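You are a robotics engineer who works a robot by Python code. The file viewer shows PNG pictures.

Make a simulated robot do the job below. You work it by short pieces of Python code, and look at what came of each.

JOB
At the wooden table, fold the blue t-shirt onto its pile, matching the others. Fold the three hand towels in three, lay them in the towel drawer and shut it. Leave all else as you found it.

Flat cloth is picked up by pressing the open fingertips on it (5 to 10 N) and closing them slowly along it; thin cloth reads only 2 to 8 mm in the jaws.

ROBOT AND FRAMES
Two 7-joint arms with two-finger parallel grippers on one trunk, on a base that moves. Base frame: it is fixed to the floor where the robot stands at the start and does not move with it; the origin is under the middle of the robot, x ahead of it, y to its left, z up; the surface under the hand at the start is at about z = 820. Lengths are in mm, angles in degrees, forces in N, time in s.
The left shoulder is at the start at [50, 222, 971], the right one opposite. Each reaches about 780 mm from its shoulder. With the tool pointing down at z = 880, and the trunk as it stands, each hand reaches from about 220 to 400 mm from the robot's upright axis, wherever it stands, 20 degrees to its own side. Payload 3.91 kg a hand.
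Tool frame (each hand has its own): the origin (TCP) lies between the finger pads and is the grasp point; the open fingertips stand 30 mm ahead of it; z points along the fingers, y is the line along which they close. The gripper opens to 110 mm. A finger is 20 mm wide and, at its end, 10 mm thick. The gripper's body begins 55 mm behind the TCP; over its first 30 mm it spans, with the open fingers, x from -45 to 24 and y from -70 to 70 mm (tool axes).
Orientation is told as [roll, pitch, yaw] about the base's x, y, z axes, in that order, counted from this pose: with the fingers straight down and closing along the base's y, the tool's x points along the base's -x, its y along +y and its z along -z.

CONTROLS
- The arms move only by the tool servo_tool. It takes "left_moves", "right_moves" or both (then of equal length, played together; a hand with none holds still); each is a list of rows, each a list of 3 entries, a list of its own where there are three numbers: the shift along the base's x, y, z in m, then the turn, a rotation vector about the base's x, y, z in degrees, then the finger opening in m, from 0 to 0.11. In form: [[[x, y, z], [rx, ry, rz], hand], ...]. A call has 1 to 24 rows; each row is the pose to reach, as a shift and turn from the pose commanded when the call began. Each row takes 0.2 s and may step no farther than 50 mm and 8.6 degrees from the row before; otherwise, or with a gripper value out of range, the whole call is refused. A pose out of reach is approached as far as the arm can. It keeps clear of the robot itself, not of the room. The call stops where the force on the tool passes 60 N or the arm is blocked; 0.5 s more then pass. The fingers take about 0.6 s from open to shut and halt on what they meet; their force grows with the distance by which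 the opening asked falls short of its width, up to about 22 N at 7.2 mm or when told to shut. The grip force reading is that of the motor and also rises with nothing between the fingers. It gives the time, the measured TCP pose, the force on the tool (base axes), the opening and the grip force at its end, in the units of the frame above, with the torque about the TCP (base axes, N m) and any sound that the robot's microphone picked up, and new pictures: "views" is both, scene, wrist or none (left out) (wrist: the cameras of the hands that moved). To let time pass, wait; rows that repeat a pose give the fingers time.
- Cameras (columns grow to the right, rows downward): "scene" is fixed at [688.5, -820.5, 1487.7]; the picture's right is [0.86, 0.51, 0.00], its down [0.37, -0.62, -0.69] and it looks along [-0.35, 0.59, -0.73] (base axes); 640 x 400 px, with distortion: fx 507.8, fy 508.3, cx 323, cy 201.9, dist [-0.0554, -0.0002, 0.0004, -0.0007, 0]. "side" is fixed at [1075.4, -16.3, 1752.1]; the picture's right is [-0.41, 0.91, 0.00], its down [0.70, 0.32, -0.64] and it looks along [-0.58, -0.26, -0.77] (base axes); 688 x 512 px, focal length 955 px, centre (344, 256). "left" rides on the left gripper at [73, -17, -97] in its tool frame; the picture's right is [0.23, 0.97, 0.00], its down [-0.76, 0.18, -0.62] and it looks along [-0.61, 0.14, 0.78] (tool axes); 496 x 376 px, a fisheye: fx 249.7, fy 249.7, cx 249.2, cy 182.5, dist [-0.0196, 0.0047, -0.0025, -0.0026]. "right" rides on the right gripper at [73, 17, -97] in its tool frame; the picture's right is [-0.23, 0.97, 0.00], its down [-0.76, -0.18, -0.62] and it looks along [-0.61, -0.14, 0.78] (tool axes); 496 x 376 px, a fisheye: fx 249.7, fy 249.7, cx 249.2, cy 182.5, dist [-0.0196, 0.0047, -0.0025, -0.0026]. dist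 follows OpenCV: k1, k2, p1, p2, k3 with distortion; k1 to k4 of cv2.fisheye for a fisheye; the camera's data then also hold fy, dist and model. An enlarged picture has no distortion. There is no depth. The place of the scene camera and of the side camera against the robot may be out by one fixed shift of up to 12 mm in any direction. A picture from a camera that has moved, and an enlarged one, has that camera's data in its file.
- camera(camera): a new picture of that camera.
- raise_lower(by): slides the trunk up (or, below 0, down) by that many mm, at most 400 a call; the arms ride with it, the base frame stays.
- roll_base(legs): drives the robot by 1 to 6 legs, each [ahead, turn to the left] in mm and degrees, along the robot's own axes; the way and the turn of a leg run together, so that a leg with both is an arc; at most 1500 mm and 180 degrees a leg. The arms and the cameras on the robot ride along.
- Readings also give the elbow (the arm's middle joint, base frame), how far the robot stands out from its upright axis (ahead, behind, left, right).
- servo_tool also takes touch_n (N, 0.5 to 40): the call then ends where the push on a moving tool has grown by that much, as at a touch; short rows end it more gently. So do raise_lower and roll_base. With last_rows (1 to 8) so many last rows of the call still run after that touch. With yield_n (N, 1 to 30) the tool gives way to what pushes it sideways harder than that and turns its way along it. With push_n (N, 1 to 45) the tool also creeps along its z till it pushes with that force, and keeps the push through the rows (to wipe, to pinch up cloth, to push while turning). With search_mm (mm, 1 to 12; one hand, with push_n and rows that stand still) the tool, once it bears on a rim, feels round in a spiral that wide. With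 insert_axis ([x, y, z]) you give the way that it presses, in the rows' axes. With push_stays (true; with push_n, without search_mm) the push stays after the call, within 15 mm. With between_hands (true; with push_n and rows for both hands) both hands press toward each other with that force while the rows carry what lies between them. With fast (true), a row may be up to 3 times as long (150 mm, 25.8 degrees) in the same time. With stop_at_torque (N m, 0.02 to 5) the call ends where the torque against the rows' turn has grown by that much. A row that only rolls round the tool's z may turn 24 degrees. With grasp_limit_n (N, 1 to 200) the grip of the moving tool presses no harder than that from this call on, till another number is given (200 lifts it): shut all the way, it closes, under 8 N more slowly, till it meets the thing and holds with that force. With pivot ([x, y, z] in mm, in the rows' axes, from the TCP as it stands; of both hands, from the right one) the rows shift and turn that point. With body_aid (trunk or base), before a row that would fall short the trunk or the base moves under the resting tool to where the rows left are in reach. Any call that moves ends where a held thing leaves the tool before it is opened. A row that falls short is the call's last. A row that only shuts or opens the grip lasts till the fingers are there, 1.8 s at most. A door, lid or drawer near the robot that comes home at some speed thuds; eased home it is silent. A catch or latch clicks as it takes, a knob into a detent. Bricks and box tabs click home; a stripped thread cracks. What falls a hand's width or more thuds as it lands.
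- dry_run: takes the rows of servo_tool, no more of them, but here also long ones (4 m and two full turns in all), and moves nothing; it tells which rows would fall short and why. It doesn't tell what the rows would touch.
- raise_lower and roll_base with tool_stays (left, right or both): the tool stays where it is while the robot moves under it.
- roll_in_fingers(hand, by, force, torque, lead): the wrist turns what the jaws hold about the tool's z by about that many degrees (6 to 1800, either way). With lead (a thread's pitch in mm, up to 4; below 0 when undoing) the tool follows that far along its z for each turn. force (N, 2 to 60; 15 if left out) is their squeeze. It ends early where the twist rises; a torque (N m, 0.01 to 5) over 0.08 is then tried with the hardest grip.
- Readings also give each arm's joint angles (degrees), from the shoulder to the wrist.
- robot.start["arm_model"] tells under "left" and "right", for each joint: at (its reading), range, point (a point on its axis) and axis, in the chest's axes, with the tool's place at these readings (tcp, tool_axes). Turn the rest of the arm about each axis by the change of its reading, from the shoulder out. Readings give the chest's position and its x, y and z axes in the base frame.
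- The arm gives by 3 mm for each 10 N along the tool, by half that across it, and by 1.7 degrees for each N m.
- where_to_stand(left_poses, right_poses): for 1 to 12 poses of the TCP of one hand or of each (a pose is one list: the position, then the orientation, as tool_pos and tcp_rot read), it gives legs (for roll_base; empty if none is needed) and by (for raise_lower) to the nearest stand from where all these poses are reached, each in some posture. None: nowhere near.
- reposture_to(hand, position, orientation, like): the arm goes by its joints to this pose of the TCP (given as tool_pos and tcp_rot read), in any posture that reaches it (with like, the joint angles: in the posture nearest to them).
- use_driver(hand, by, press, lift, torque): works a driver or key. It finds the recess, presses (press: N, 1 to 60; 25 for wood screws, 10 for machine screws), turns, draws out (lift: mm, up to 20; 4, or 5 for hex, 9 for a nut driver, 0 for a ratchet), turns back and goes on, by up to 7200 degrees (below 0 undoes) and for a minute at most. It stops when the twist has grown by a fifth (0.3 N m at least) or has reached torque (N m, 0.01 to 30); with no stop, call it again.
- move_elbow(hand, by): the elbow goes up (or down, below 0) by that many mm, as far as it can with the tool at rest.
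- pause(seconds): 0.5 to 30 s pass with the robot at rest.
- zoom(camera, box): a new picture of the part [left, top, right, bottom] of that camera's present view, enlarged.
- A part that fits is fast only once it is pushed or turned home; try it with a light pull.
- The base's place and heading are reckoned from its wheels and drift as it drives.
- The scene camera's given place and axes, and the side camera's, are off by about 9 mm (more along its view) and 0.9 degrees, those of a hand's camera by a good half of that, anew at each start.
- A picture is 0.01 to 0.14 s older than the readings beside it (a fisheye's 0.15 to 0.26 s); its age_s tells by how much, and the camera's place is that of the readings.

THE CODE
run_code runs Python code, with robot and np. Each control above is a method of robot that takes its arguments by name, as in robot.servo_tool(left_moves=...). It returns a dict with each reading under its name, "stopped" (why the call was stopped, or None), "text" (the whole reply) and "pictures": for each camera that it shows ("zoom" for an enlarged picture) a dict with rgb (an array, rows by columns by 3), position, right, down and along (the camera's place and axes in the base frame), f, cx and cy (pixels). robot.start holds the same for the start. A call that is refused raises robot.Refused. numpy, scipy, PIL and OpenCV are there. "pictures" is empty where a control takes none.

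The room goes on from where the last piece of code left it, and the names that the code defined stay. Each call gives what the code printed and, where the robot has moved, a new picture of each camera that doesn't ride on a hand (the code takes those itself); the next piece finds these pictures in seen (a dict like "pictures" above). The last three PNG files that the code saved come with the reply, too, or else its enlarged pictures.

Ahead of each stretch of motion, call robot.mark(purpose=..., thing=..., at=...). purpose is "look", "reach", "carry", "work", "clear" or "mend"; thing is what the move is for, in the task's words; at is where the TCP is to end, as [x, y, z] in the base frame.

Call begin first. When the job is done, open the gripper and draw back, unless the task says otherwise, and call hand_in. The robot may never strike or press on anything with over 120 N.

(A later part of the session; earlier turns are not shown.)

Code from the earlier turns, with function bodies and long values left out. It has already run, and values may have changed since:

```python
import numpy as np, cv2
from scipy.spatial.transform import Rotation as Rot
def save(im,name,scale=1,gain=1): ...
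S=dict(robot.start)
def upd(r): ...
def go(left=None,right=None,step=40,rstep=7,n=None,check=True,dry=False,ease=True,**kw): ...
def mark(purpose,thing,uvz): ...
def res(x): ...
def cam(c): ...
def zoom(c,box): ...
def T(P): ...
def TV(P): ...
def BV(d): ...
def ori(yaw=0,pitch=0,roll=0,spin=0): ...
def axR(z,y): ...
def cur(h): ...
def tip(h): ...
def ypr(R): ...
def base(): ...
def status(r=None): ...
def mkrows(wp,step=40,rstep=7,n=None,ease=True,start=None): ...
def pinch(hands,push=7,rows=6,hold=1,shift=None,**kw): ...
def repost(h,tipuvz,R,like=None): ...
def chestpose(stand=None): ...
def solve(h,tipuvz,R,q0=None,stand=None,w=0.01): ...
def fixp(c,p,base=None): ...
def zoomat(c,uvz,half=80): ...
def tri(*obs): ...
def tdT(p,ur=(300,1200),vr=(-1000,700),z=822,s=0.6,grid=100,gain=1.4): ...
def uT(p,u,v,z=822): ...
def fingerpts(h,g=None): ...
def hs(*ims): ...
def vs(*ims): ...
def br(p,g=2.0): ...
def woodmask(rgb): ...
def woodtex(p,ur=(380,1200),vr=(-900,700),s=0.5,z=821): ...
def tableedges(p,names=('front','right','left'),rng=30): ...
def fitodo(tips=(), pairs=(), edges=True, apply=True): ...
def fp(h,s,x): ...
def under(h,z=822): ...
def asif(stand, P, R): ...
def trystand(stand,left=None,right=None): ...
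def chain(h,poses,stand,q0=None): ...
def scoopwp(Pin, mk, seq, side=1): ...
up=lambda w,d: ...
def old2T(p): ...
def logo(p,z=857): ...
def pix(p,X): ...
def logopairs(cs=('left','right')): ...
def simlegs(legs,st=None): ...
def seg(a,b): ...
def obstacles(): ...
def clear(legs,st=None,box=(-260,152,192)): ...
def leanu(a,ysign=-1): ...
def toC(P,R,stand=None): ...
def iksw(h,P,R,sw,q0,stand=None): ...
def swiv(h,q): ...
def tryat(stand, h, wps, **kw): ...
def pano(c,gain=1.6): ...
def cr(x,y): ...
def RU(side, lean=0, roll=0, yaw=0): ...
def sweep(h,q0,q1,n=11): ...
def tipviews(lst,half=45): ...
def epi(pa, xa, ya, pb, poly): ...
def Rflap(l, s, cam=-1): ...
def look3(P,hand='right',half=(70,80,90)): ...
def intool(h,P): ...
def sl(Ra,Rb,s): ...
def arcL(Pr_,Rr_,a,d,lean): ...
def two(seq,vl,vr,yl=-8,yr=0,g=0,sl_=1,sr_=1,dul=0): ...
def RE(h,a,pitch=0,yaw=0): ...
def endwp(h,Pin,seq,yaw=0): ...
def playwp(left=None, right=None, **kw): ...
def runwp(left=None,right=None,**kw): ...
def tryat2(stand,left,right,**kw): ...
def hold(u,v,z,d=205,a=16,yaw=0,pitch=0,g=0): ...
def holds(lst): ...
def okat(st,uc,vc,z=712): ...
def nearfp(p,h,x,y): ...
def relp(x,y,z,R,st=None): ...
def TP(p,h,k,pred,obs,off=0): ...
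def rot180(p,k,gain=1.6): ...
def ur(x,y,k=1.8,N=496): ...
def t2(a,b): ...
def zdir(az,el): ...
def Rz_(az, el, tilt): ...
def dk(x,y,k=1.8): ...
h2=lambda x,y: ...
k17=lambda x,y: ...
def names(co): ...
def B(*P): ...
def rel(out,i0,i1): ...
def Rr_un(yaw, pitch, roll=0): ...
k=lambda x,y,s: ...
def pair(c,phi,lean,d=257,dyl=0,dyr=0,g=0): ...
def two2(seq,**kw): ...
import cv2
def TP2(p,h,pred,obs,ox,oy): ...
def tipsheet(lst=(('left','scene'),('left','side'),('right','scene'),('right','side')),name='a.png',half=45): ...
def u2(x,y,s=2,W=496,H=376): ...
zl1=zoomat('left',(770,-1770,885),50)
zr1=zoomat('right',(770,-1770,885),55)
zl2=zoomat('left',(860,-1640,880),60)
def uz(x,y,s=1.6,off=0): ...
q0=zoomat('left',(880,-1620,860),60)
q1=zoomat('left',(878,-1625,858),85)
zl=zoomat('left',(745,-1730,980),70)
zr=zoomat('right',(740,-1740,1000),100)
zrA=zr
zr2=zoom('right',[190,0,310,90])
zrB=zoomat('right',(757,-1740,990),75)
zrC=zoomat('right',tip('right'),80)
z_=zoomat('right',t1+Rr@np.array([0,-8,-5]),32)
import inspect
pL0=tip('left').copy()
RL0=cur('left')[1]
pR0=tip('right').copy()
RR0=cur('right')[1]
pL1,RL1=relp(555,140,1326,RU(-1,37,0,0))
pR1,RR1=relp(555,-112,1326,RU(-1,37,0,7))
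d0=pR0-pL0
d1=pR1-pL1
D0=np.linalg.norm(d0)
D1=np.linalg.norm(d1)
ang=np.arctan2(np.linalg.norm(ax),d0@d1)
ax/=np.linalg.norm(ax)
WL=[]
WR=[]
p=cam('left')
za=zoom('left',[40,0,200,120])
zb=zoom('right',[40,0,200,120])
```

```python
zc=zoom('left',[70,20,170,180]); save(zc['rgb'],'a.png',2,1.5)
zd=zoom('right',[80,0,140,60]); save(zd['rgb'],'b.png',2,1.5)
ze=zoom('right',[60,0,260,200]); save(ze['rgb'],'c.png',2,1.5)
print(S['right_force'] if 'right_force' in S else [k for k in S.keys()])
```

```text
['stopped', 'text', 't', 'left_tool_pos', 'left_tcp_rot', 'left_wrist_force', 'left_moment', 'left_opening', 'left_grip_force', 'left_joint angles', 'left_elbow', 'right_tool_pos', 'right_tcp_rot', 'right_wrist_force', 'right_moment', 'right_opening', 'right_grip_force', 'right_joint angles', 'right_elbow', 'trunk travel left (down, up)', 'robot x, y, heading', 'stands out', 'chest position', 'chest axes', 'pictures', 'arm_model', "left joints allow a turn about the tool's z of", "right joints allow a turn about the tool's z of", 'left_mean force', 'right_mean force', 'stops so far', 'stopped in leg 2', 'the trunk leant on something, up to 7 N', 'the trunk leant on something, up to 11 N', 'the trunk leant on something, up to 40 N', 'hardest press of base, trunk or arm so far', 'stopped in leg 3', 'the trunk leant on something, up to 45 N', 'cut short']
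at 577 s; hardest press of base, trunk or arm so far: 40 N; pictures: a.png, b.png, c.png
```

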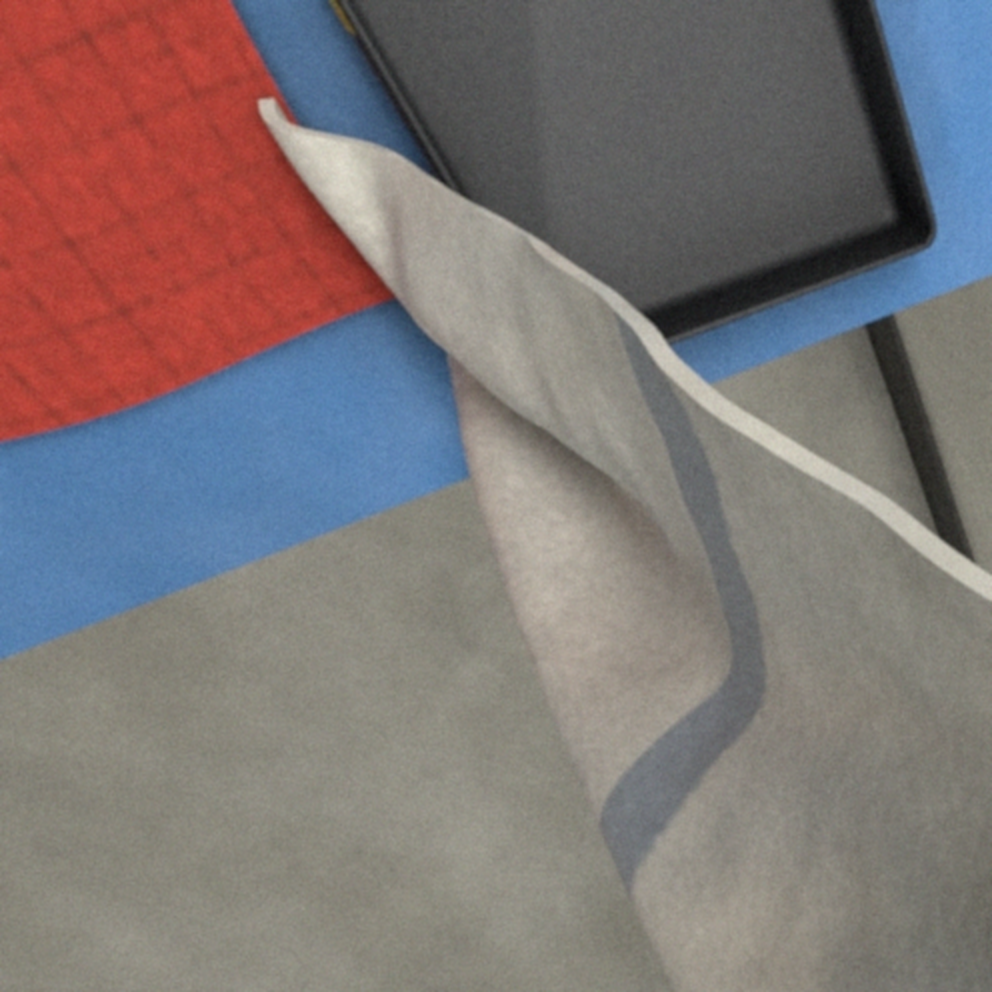

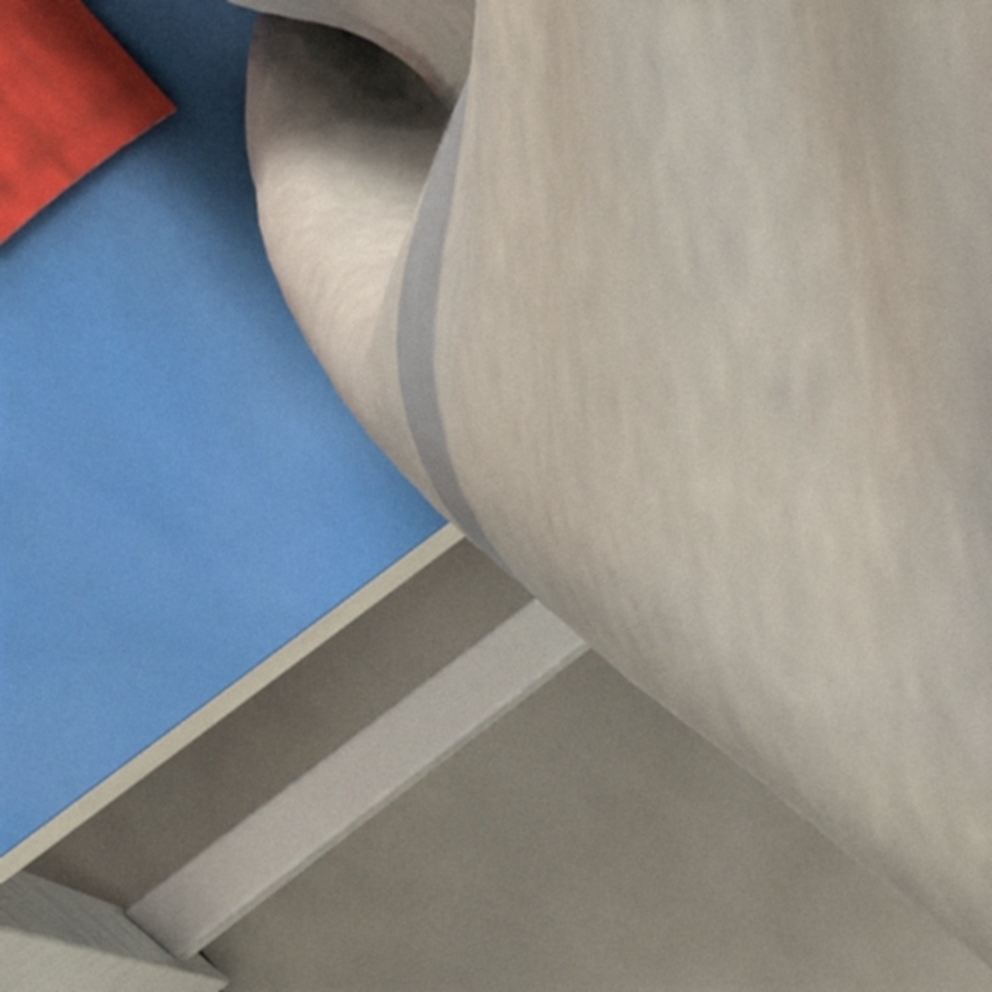

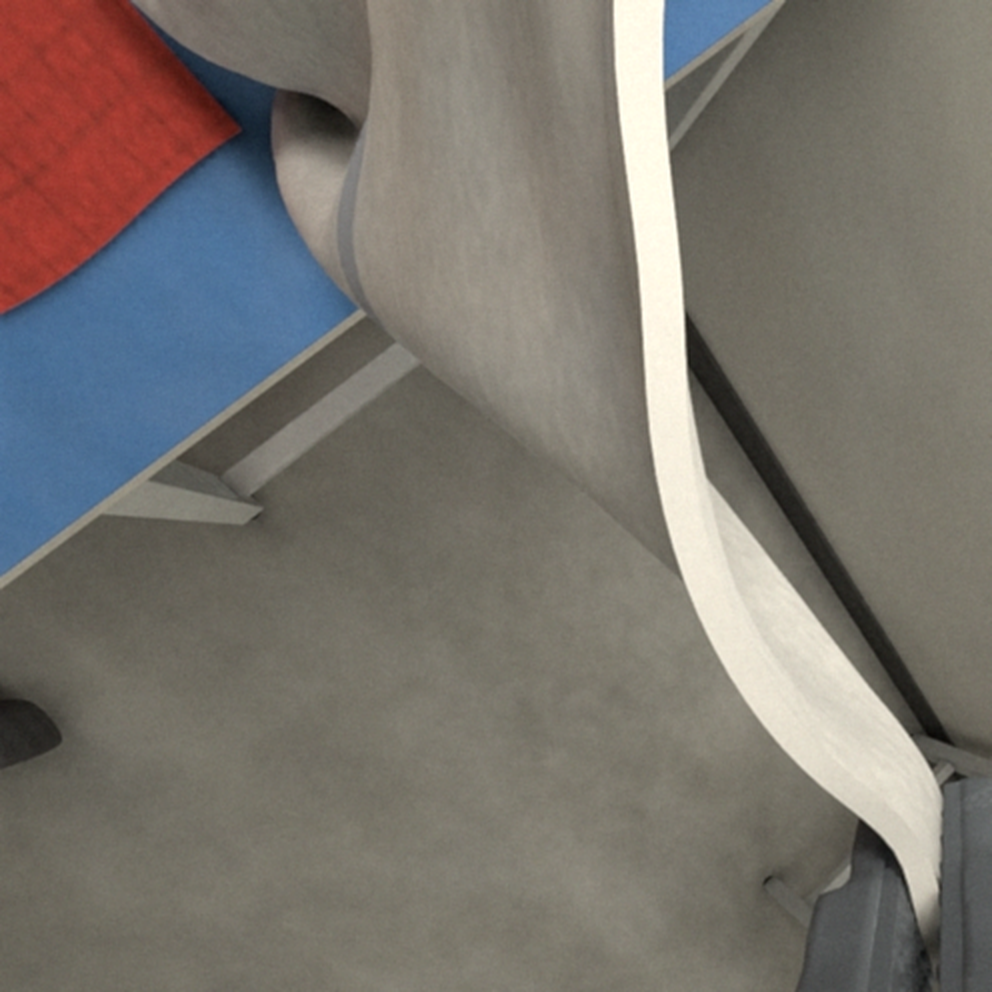

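```python
print('stripe end',tri((zc,615/2,850/2),(zd,490/2,555/2)))
print('red corner',uT(zd,175/2,110/2,852), 'hidden pt L',uT(zc,455/2,370/2,855),'R',uT(zd,255/2,20/2,855))
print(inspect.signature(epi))
print('tray corner far-right (rim)',uT(zc,930/2,245/2,887),' near-right',uT(zc,670/2,340/2,887), uT(zc,352/2,35/2,887))
print(S['right_moment'],S['right_wrist_force'],S['trunk travel left (down, up)'])
print(S['text'])
```

```text
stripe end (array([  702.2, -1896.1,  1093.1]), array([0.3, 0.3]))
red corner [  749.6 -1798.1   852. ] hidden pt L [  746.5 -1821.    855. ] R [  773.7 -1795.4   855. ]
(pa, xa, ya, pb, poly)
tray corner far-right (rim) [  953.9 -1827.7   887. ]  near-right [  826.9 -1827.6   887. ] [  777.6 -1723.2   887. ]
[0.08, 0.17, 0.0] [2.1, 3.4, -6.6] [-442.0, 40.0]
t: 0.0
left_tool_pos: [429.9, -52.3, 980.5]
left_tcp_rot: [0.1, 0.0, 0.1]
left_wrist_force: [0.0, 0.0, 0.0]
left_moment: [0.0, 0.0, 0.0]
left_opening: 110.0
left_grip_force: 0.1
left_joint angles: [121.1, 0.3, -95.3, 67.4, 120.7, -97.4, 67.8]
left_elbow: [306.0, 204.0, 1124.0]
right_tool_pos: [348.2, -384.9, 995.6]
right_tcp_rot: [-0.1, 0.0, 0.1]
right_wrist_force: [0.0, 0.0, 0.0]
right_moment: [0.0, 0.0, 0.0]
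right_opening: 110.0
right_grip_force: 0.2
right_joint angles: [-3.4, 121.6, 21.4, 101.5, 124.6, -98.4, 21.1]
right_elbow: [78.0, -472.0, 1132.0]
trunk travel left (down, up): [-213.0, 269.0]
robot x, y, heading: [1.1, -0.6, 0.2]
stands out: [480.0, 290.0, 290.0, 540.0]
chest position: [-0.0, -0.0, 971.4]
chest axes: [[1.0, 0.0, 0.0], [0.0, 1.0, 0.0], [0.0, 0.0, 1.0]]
at 577 s; hardest press of base, trunk or arm so far: 40 N; pictures: none, as the robot has not moved
```

```python
lst=[]
for k_,v_ in list(globals().items()):
    if isinstance(v_,dict) and 'rgb' in v_ and 'position' in v_:
        try:
            P_=np.array(v_['position'],float)
            lst.append((k_,v_['rgb'].shape,np.round(P_)))
        except Exception as e: pass
for l in lst:
    if l[2][1]<-1000: print(l)
```

```text
('p', (376, 496, 3), array([  742., -1683.,  1419.]))
('pr', (376, 496, 3), array([  724., -1821.,  1088.]))
('q0', (496, 496, 3), array([  627., -1678.,  1168.]))
('za', (496, 496, 3), array([  742., -1683.,  1419.]))
('zb', (496, 496, 3), array([  653., -1932.,  1431.]))
('zc', (496, 496, 3), array([  742., -1683.,  1419.]))
('zd', (496, 496, 3), array([  653., -1932.,  1431.]))
('ze', (496, 496, 3), array([  653., -1932.,  1431.]))
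('q1', (496, 496, 3), array([  872., -1546.,  1046.]))
('z_', (496, 496, 3), array([  703., -1827.,  1100.]))
('pl_', (376, 496, 3), array([  741., -1636.,  1351.]))
('zl', (496, 496, 3), array([  727., -1617.,  1351.]))
('zr', (496, 496, 3), array([  578., -1954.,  1125.]))
('zl2', (496, 496, 3), array([  608., -1592.,  1169.]))
('zl1', (496, 496, 3), array([  608., -1592.,  1169.]))
('zr1', (496, 496, 3), array([  606., -1795.,  1150.]))
('zr2', (496, 496, 3), array([  578., -1954.,  1125.]))
('q2', (496, 496, 3), array([  856., -1548.,   988.]))
('zrA', (496, 496, 3), array([  578., -1954.,  1125.]))
('zrB', (496, 496, 3), array([  637., -1856.,  1113.]))
('zrC', (496, 496, 3), array([  703., -1827.,  1100.]))
('zrD', (496, 496, 3), array([  706., -1832.,  1100.]))
('zrE', (496, 496, 3), array([  732., -1834.,  1088.]))
at 577 s; hardest press of base, trunk or arm so far: 40 N; pictures: none, as the robot has not moved
```

```python
def sheet(ps,gain=1.3):
    ims=[np.clip(p_['rgb'].astype(float)*gain,0,255).astype(np.uint8) for p_ in ps]
    ims=[cv2.resize(i,(496,496)) for i in ims]
    while len(ims)<4: ims.append(np.zeros_like(ims[0]))
    return np.vstack([np.hstack(ims[:2]),np.hstack(ims[2:4])])
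save(sheet([zl,zr,zl1,zr1]),'a.png',1)
save(sheet([zl2,zr2,q0,zrA]),'b.png',1)
save(sheet([zrB,zrC,q1,z_]),'c.png',1)
```

```text
at 577 s; hardest press of base, trunk or arm so far: 40 N; pictures: a.png, b.png, c.png
```

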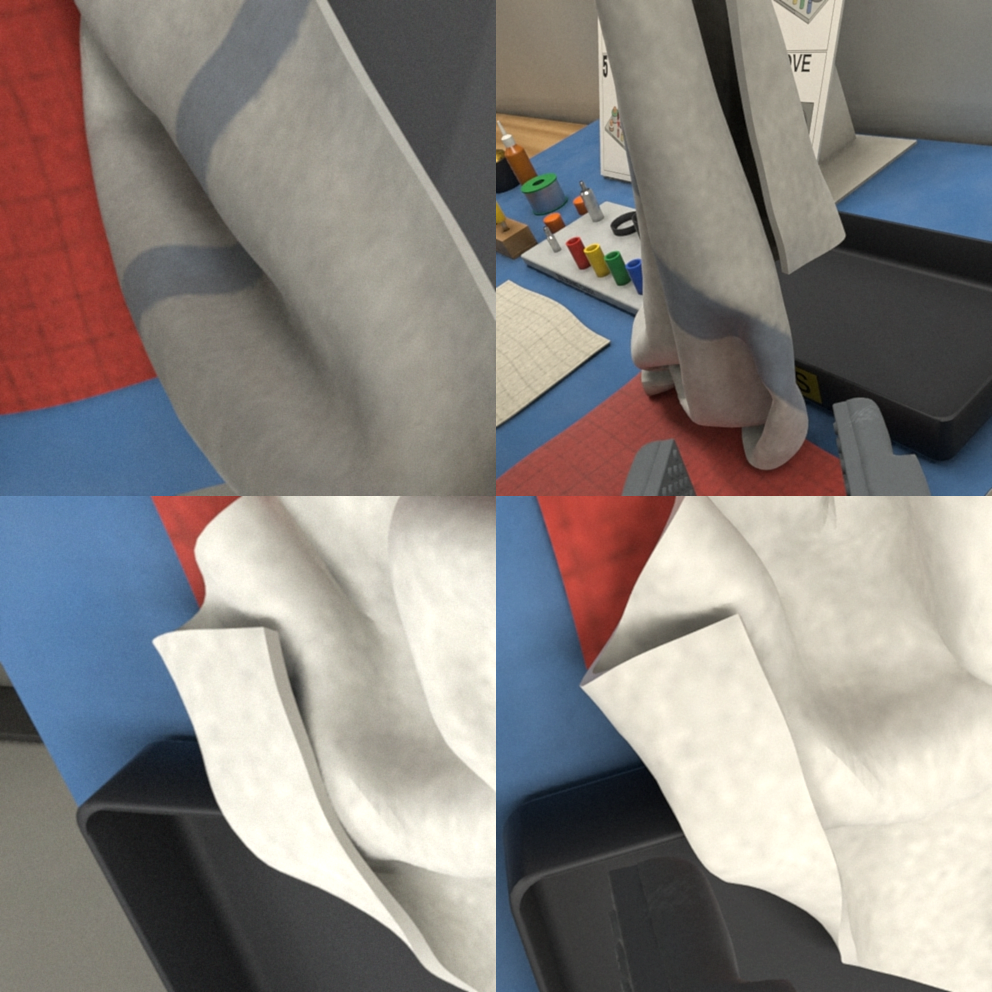

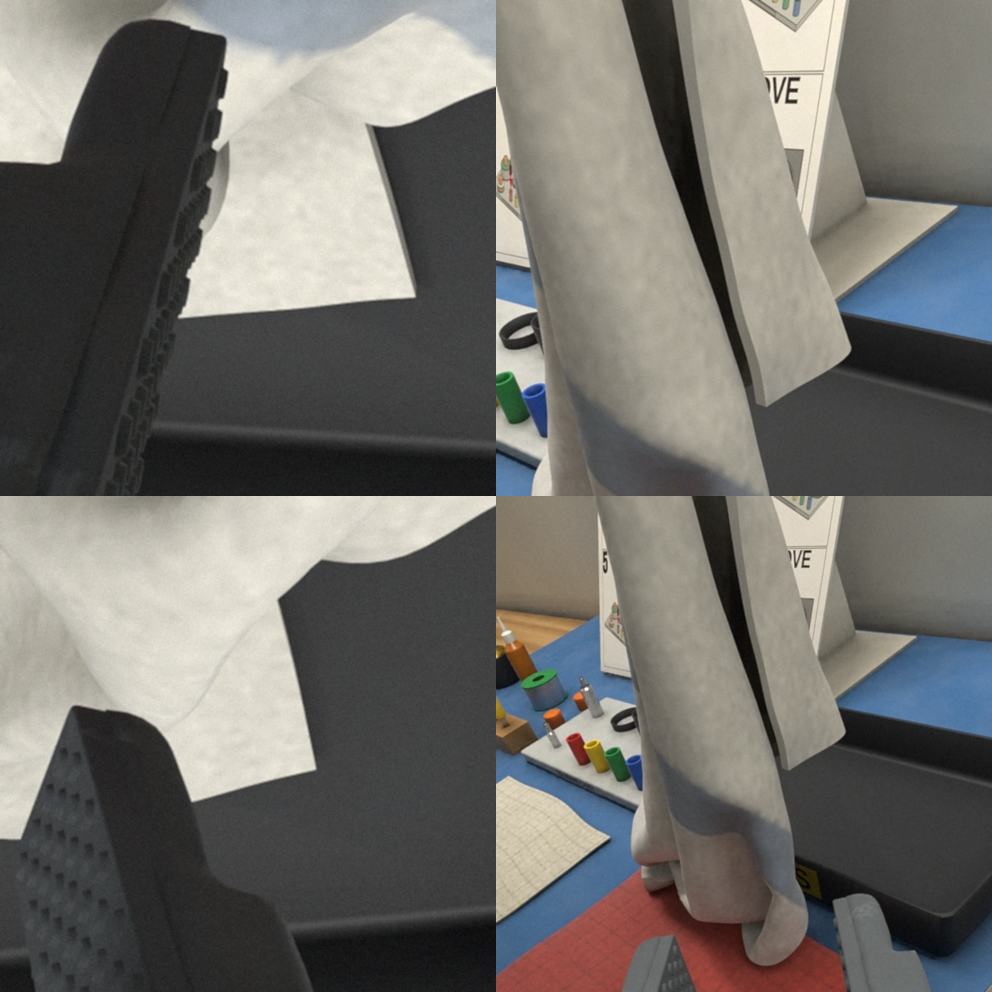

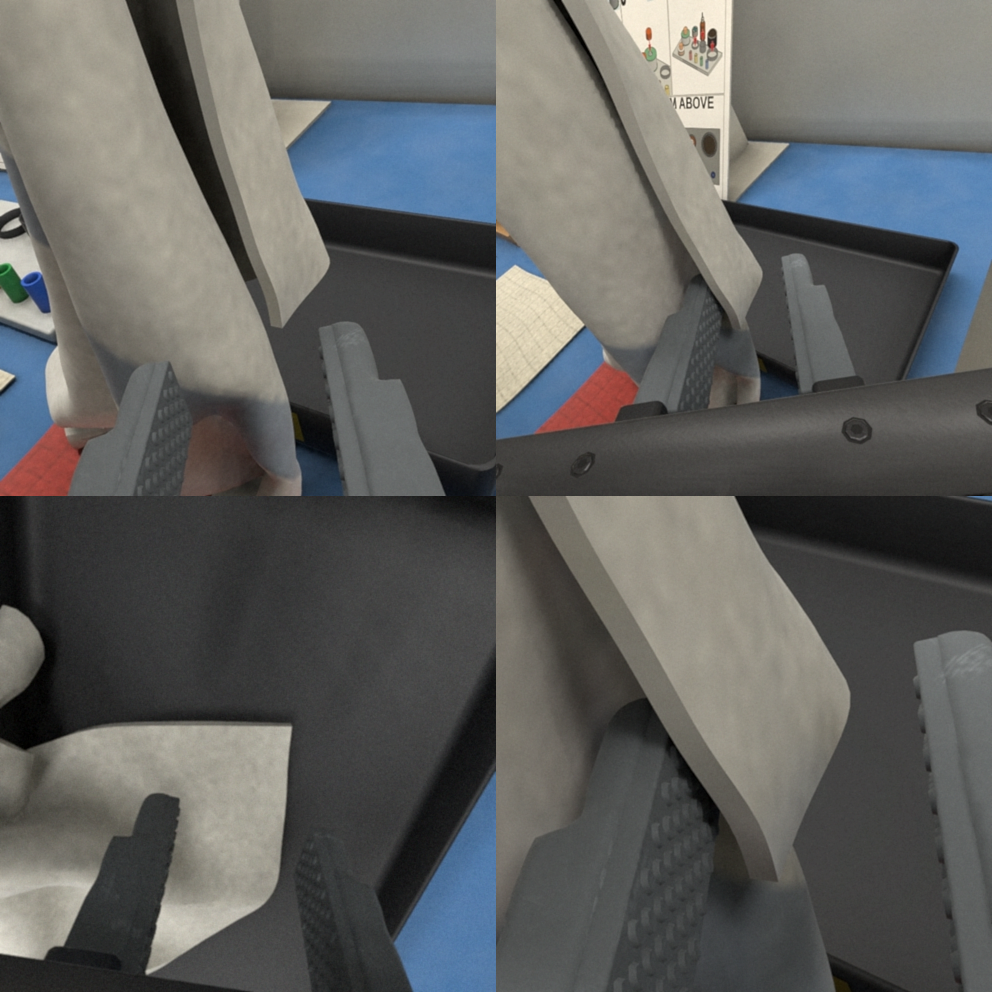

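```python
pL=tip('left').copy(); pR=tip('right').copy()
dL=np.array([-22,62,0.]); 
tl=pL1+dL; tr=pR1+dL
mark('mend','white hand towel',tr)
r=go(left=[(tl,RL1,0)],right=[(tr,RR1,0)],step=18,rstep=6)
status()
za2=zoom('left',[40,0,200,160]); zb2=zoom('right',[40,0,200,160])
save(za2['rgb'],'a.png',2,1.4); save(zb2['rgb'],'b.png',2,1.4)
```

```text
left tip [  769.  -1726.   1326.1] ypr [-115.3    0.3   36.9] F [-2.4 -1.2  0.1] open 6.2 gf 2.7 q [126  38 -81  89  89 -99 -40] elb [  616. -1429.  1348.]
right tip [  662.4 -1955.4  1327.6] ypr [-108.1    0.1   37. ] F [ 1.5  0.4 -3.1] open 4.7 gf 4.4 q [ 117   20  -67   82   80 -104  143] elb [  370. -2083.  1338.]
t 578.3 base [  230.  -1679.7   -25.1] chest z 1199.8
at 579 s; hardest press of base, trunk or arm so far: 40 N; pictures: scene, side, a.png, b.png
```

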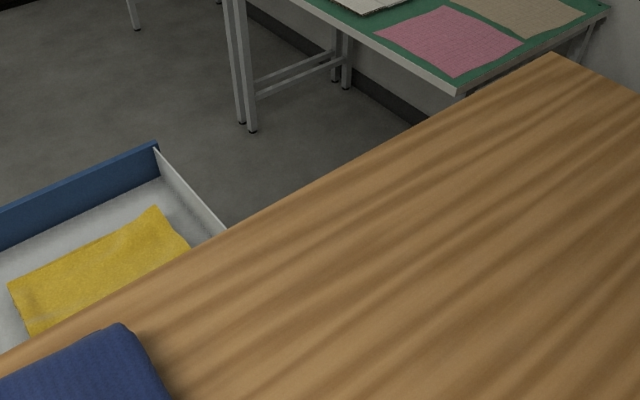

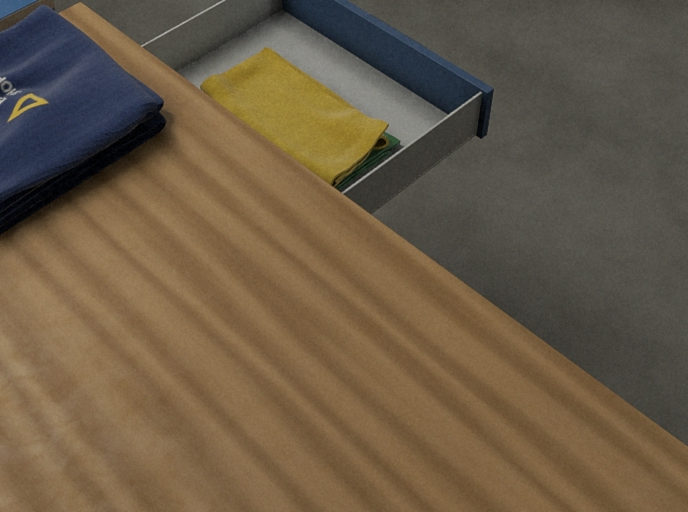

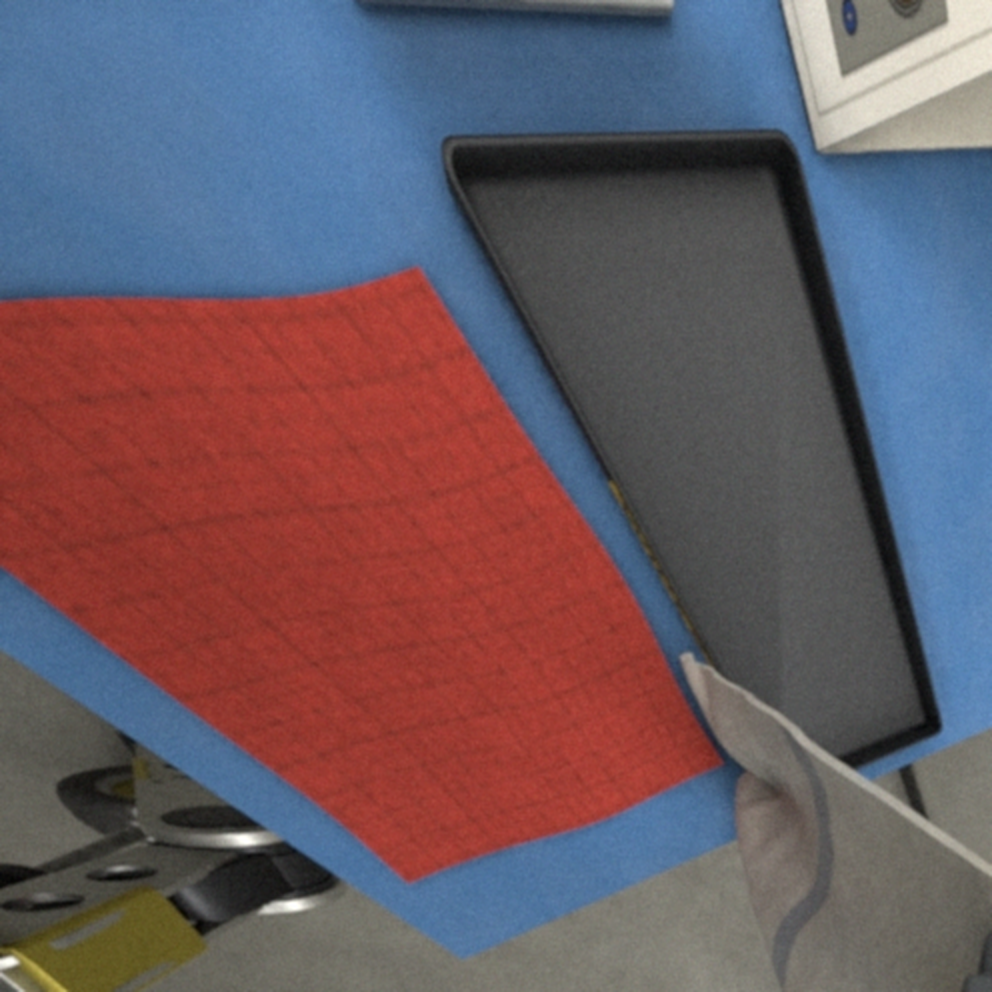

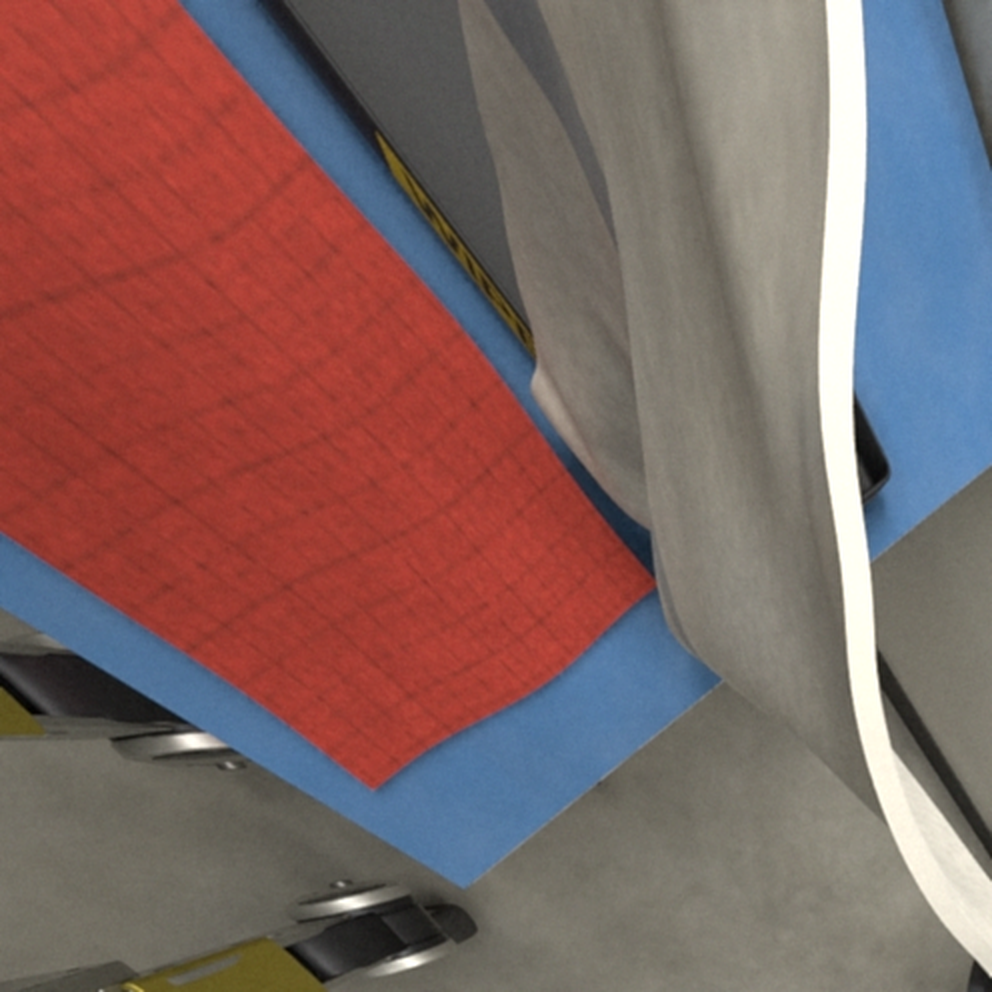

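```python
def zat(c,P,half):
    return zoomat(c,P,half)
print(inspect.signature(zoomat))
try:
    zc2=zoomat('left',(765,-1785,865),28); zd2=zoomat('right',(765,-1785,865),28)
    save(zc2['rgb'],'a.png',2,1.6); save(zd2['rgb'],'b.png',2,1.6)
except Exception as e: print(e)
print(tri((za2,686/2,655/2),(zb2,535/2,378/2)))
for n_,px in [('NL',(445,140)),('FL',(790,133)),('FR',(940,728))]: print(n_,uT(za2,px[0]/2,px[1]/2,887))
for n_,px in [('red',(420,267)),('red',(412,880))]: print(n_,uT(za2,px[0]/2,px[1]/2,852))
```

```text
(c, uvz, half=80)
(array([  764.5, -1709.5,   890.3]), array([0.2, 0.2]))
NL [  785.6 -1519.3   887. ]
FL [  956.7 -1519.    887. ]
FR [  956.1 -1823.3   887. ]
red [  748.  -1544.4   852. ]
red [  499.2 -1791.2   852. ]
at 579 s; hardest press of base, trunk or arm so far: 40 N; pictures: a.png, b.png
```

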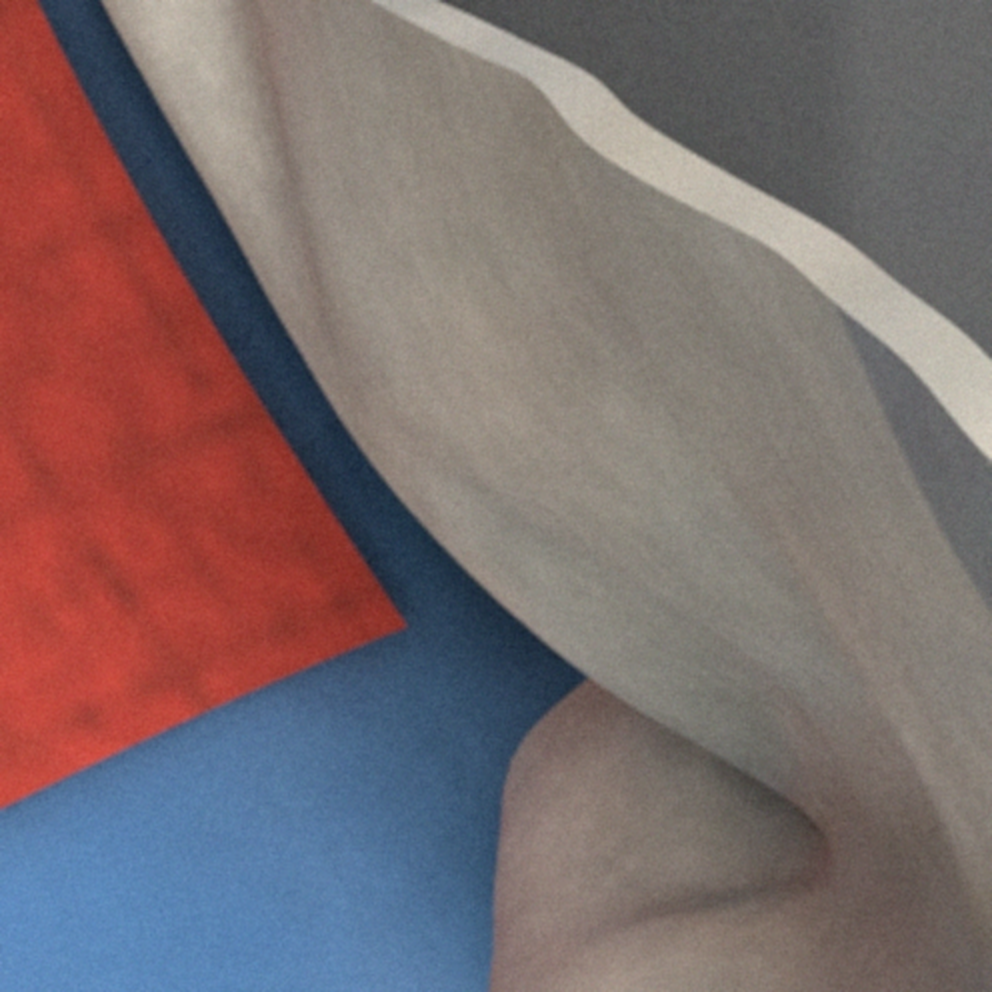

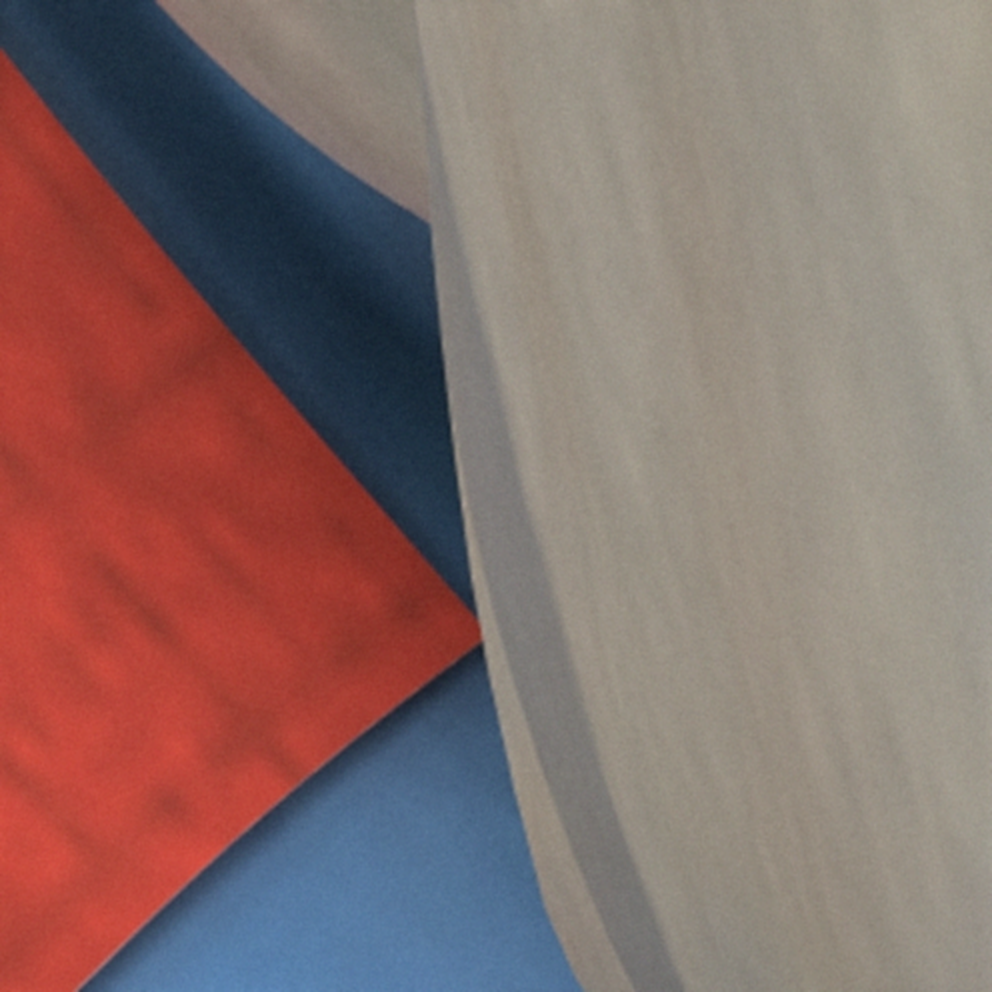

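```python
clear([[0,18]])
pe=relp(508,-66,1326,np.eye(3),st=(230,-1679.6,-7))[0]
mark('mend','white hand towel',pe)
upd(robot.roll_base(legs=[[0,18]])); print(S['stopped'])
status()
za3=zoom('left',[40,40,220,220]); zb3=zoom('right',[60,0,240,180])
save(za3['rgb'],'a.png',2,1.4); save(zb3['rgb'],'b.png',2,1.4)
```

```text
end [  230.  -1679.7    -7.1] {'handle': (818, 821, 878), 'drawer': (621, 624, 685), 'rail': (664, 664, 664), 'green': (1721, 1724, 1782), 'blue': (-14, -12, 26), 'legR': (645, 649, 660)}
None
left tip [  758.5 -1560.7  1326. ] ypr [-97.8   0.4  36.9] F [-1.6 -0.9 -1.2] open 6.2 gf 2.6 q [126  38 -81  88  89 -99 -40] elb [  523. -1324.  1348.]
right tip [  724.9 -1811.7  1328.5] ypr [-90.6   0.   37.5] F [ 1.2 -1.2  0.2] open 4.3 gf 3.7 q [ 117   20  -67   82   80 -104  143] elb [  485. -2023.  1338.]
t 581.0 base [  223.9 -1678.8    -7.8] chest z 1199.8
at 583 s; hardest press of base, trunk or arm so far: 40 N; pictures: scene, side, a.png, b.png
```

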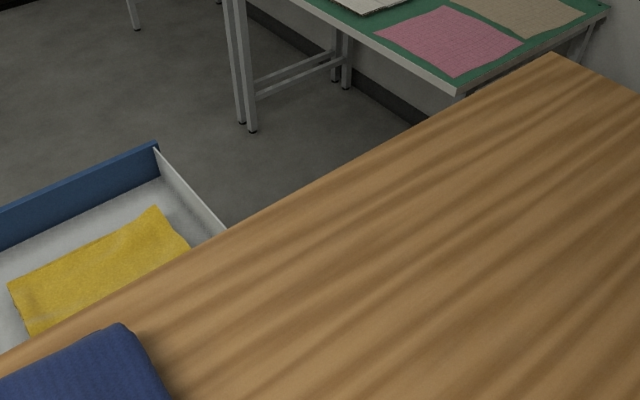

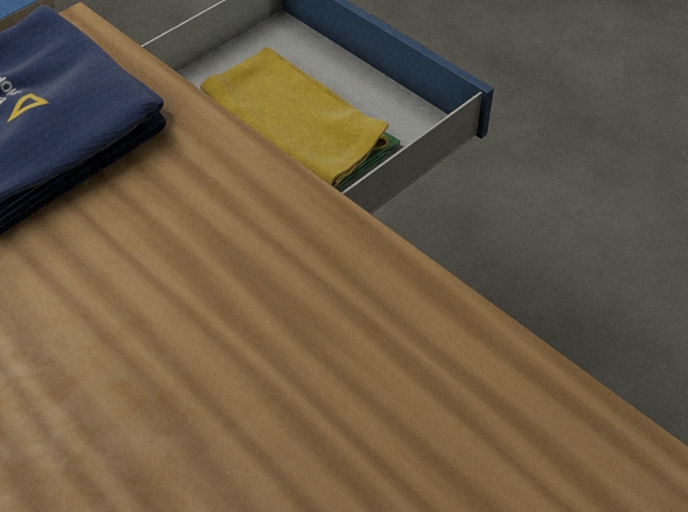

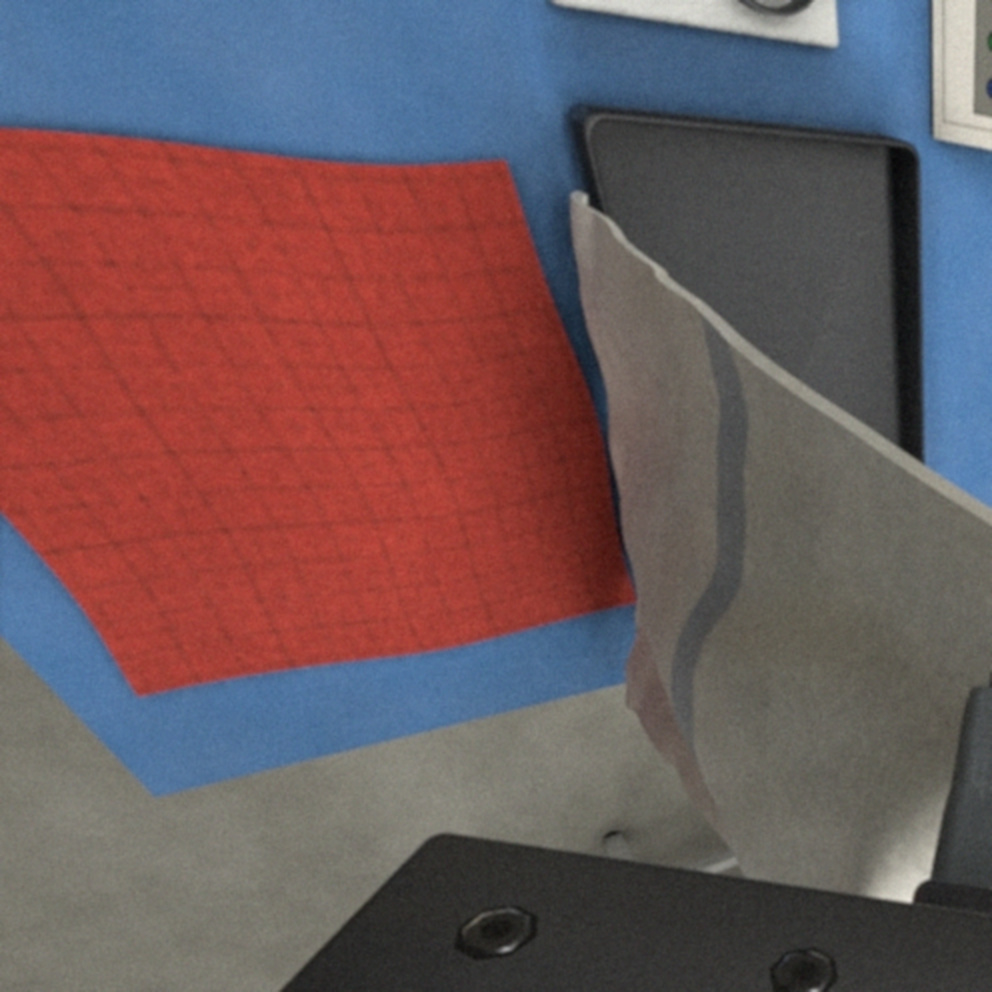

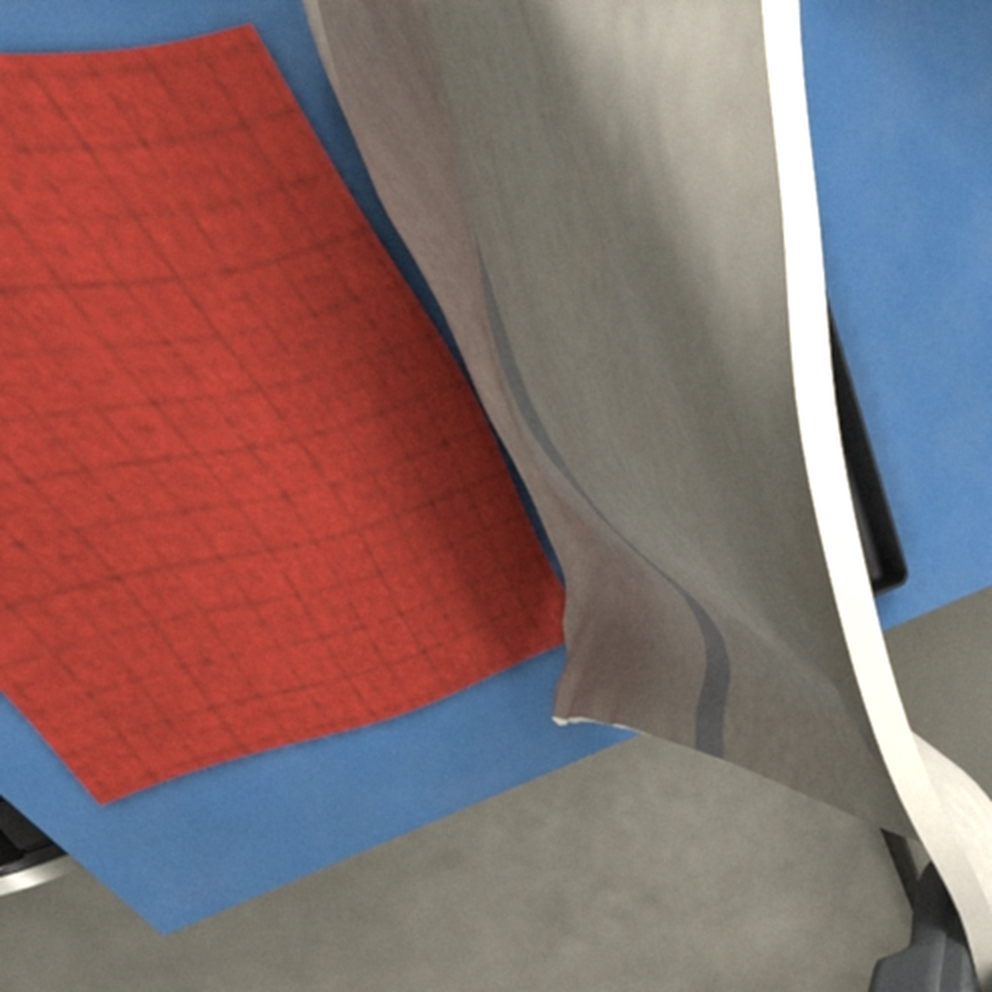

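```python
print('BR',tri((za3,627/2,703/2),(zb3,555/2,720/2)))
for n_,px in [('NL',(587,115)),('FL',(915,145))]: print(n_,uT(za3,px[0]/2,px[1]/2,887))
print('FR',uT(zb3,905/2,580/2,887))
for n_,px in [('red',(507,160)),('red',(140,693)),('table corner',(158,797))]: print(n_,uT(za3,px[0]/2,px[1]/2,851))
print('table corner before',uT(za2,462/2,957/2,851))
for legs in ([[-745,-81],[-1100,0]],[[-60,0],[-680,-81],[-1130,0]],[[-700,-81],[-1150,0]]):
    clear(legs[:-1]); clear(legs)
```

```text
BR (array([  707.9, -1824.1,   928. ]), array([7.8, 7.8]))
NL [  784. -1523.   887.]
FL [  957.7 -1523.    887. ]
FR [  957.3 -1832.7   887. ]
red [  749.5 -1546.7   851. ]
red [  497.  -1792.8   851. ]
table corner [  471.  -1860.5   851. ]
table corner before [  471.8 -1857.1   851. ]
end [ -231.7 -1168.    -88.8] {'handle': (874, 330, 330), 'drawer': (682, 167, 167), 'rail': (665, 518, 518), 'green': (1778, 1229, 1229), 'blue': (30, 91, 466), 'legR': (661, 469, 469)}
end [-255.2  -68.2  -88.8] {'handle': (874, 72, 228), 'drawer': (682, 109, 120), 'rail': (665, 516, 527), 'green': (1778, 129, 129), 'blue': (30, 187, 825), 'legR': (661, 466, 756)}
end [ -251.4 -1204.4   -88.8] {'handle': (874, 370, 370), 'drawer': (682, 208, 208), 'rail': (665, 543, 543), 'green': (1778, 1265, 1265), 'blue': (30, 105, 486), 'legR': (661, 494, 494)}
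end [-275.5  -74.7  -88.8] {'handle': (874, 93, 230), 'drawer': (682, 129, 140), 'rail': (665, 537, 547), 'green': (1778, 136, 136), 'blue': (30, 201, 832), 'legR': (661, 487, 764)}
end [ -204.1 -1198.8   -88.8] {'handle': (874, 357, 357), 'drawer': (682, 178, 178), 'rail': (665, 496, 496), 'green': (1778, 1260, 1260), 'blue': (30, 86, 439), 'legR': (661, 447, 447)}
end [-228.8  -49.1  -88.8] {'handle': (874, 45, 239), 'drawer': (682, 82, 100), 'rail': (665, 490, 500), 'green': (1778, 110, 110), 'blue': (30, 184, 826), 'legR': (661, 440, 755)}
at 583 s; hardest press of base, trunk or arm so far: 40 N; pictures: none, as the robot has not moved
```

```python
legs=[[-775,-81],[-1105,0]]
e=clear(legs)
mark('carry','white hand towel',relp(508,60,1326,np.eye(3),st=e)[0])
upd(robot.roll_base(legs=legs)); print(S['stopped'])
status()
pl=cam('left'); pr=cam('right')
save(pl['rgb'],'a.png',2); save(pr['rgb'],'b.png',2)
```

```text
end [-273.7  -42.6  -88.8] {'handle': (874, 90, 259), 'drawer': (682, 127, 144), 'rail': (665, 534, 545), 'green': (1778, 104, 104), 'blue': (30, 193, 857), 'legR': (661, 484, 787)}
None
left tip [ -88.2 -639.9 1325.9] ypr [-177.2    0.3   36.9] F [-0.9  0.7  0. ] open 6.2 gf 2.3 q [126  38 -81  88  89 -99 -40] elb [ 102. -364. 1348.]
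right tip [-341.3 -653.4 1328.3] ypr [-170.     0.    37.5] F [-1.4 -0.6 -0.8] open 4.3 gf 3.9 q [ 117   20  -67   82   80 -104  143] elb [-592. -455. 1338.]
t 593.1 base [-303.7 -137.   -86.9] chest z 1199.8
at 594 s; hardest press of base, trunk or arm so far: 40 N; pictures: scene, side, a.png, b.png
```

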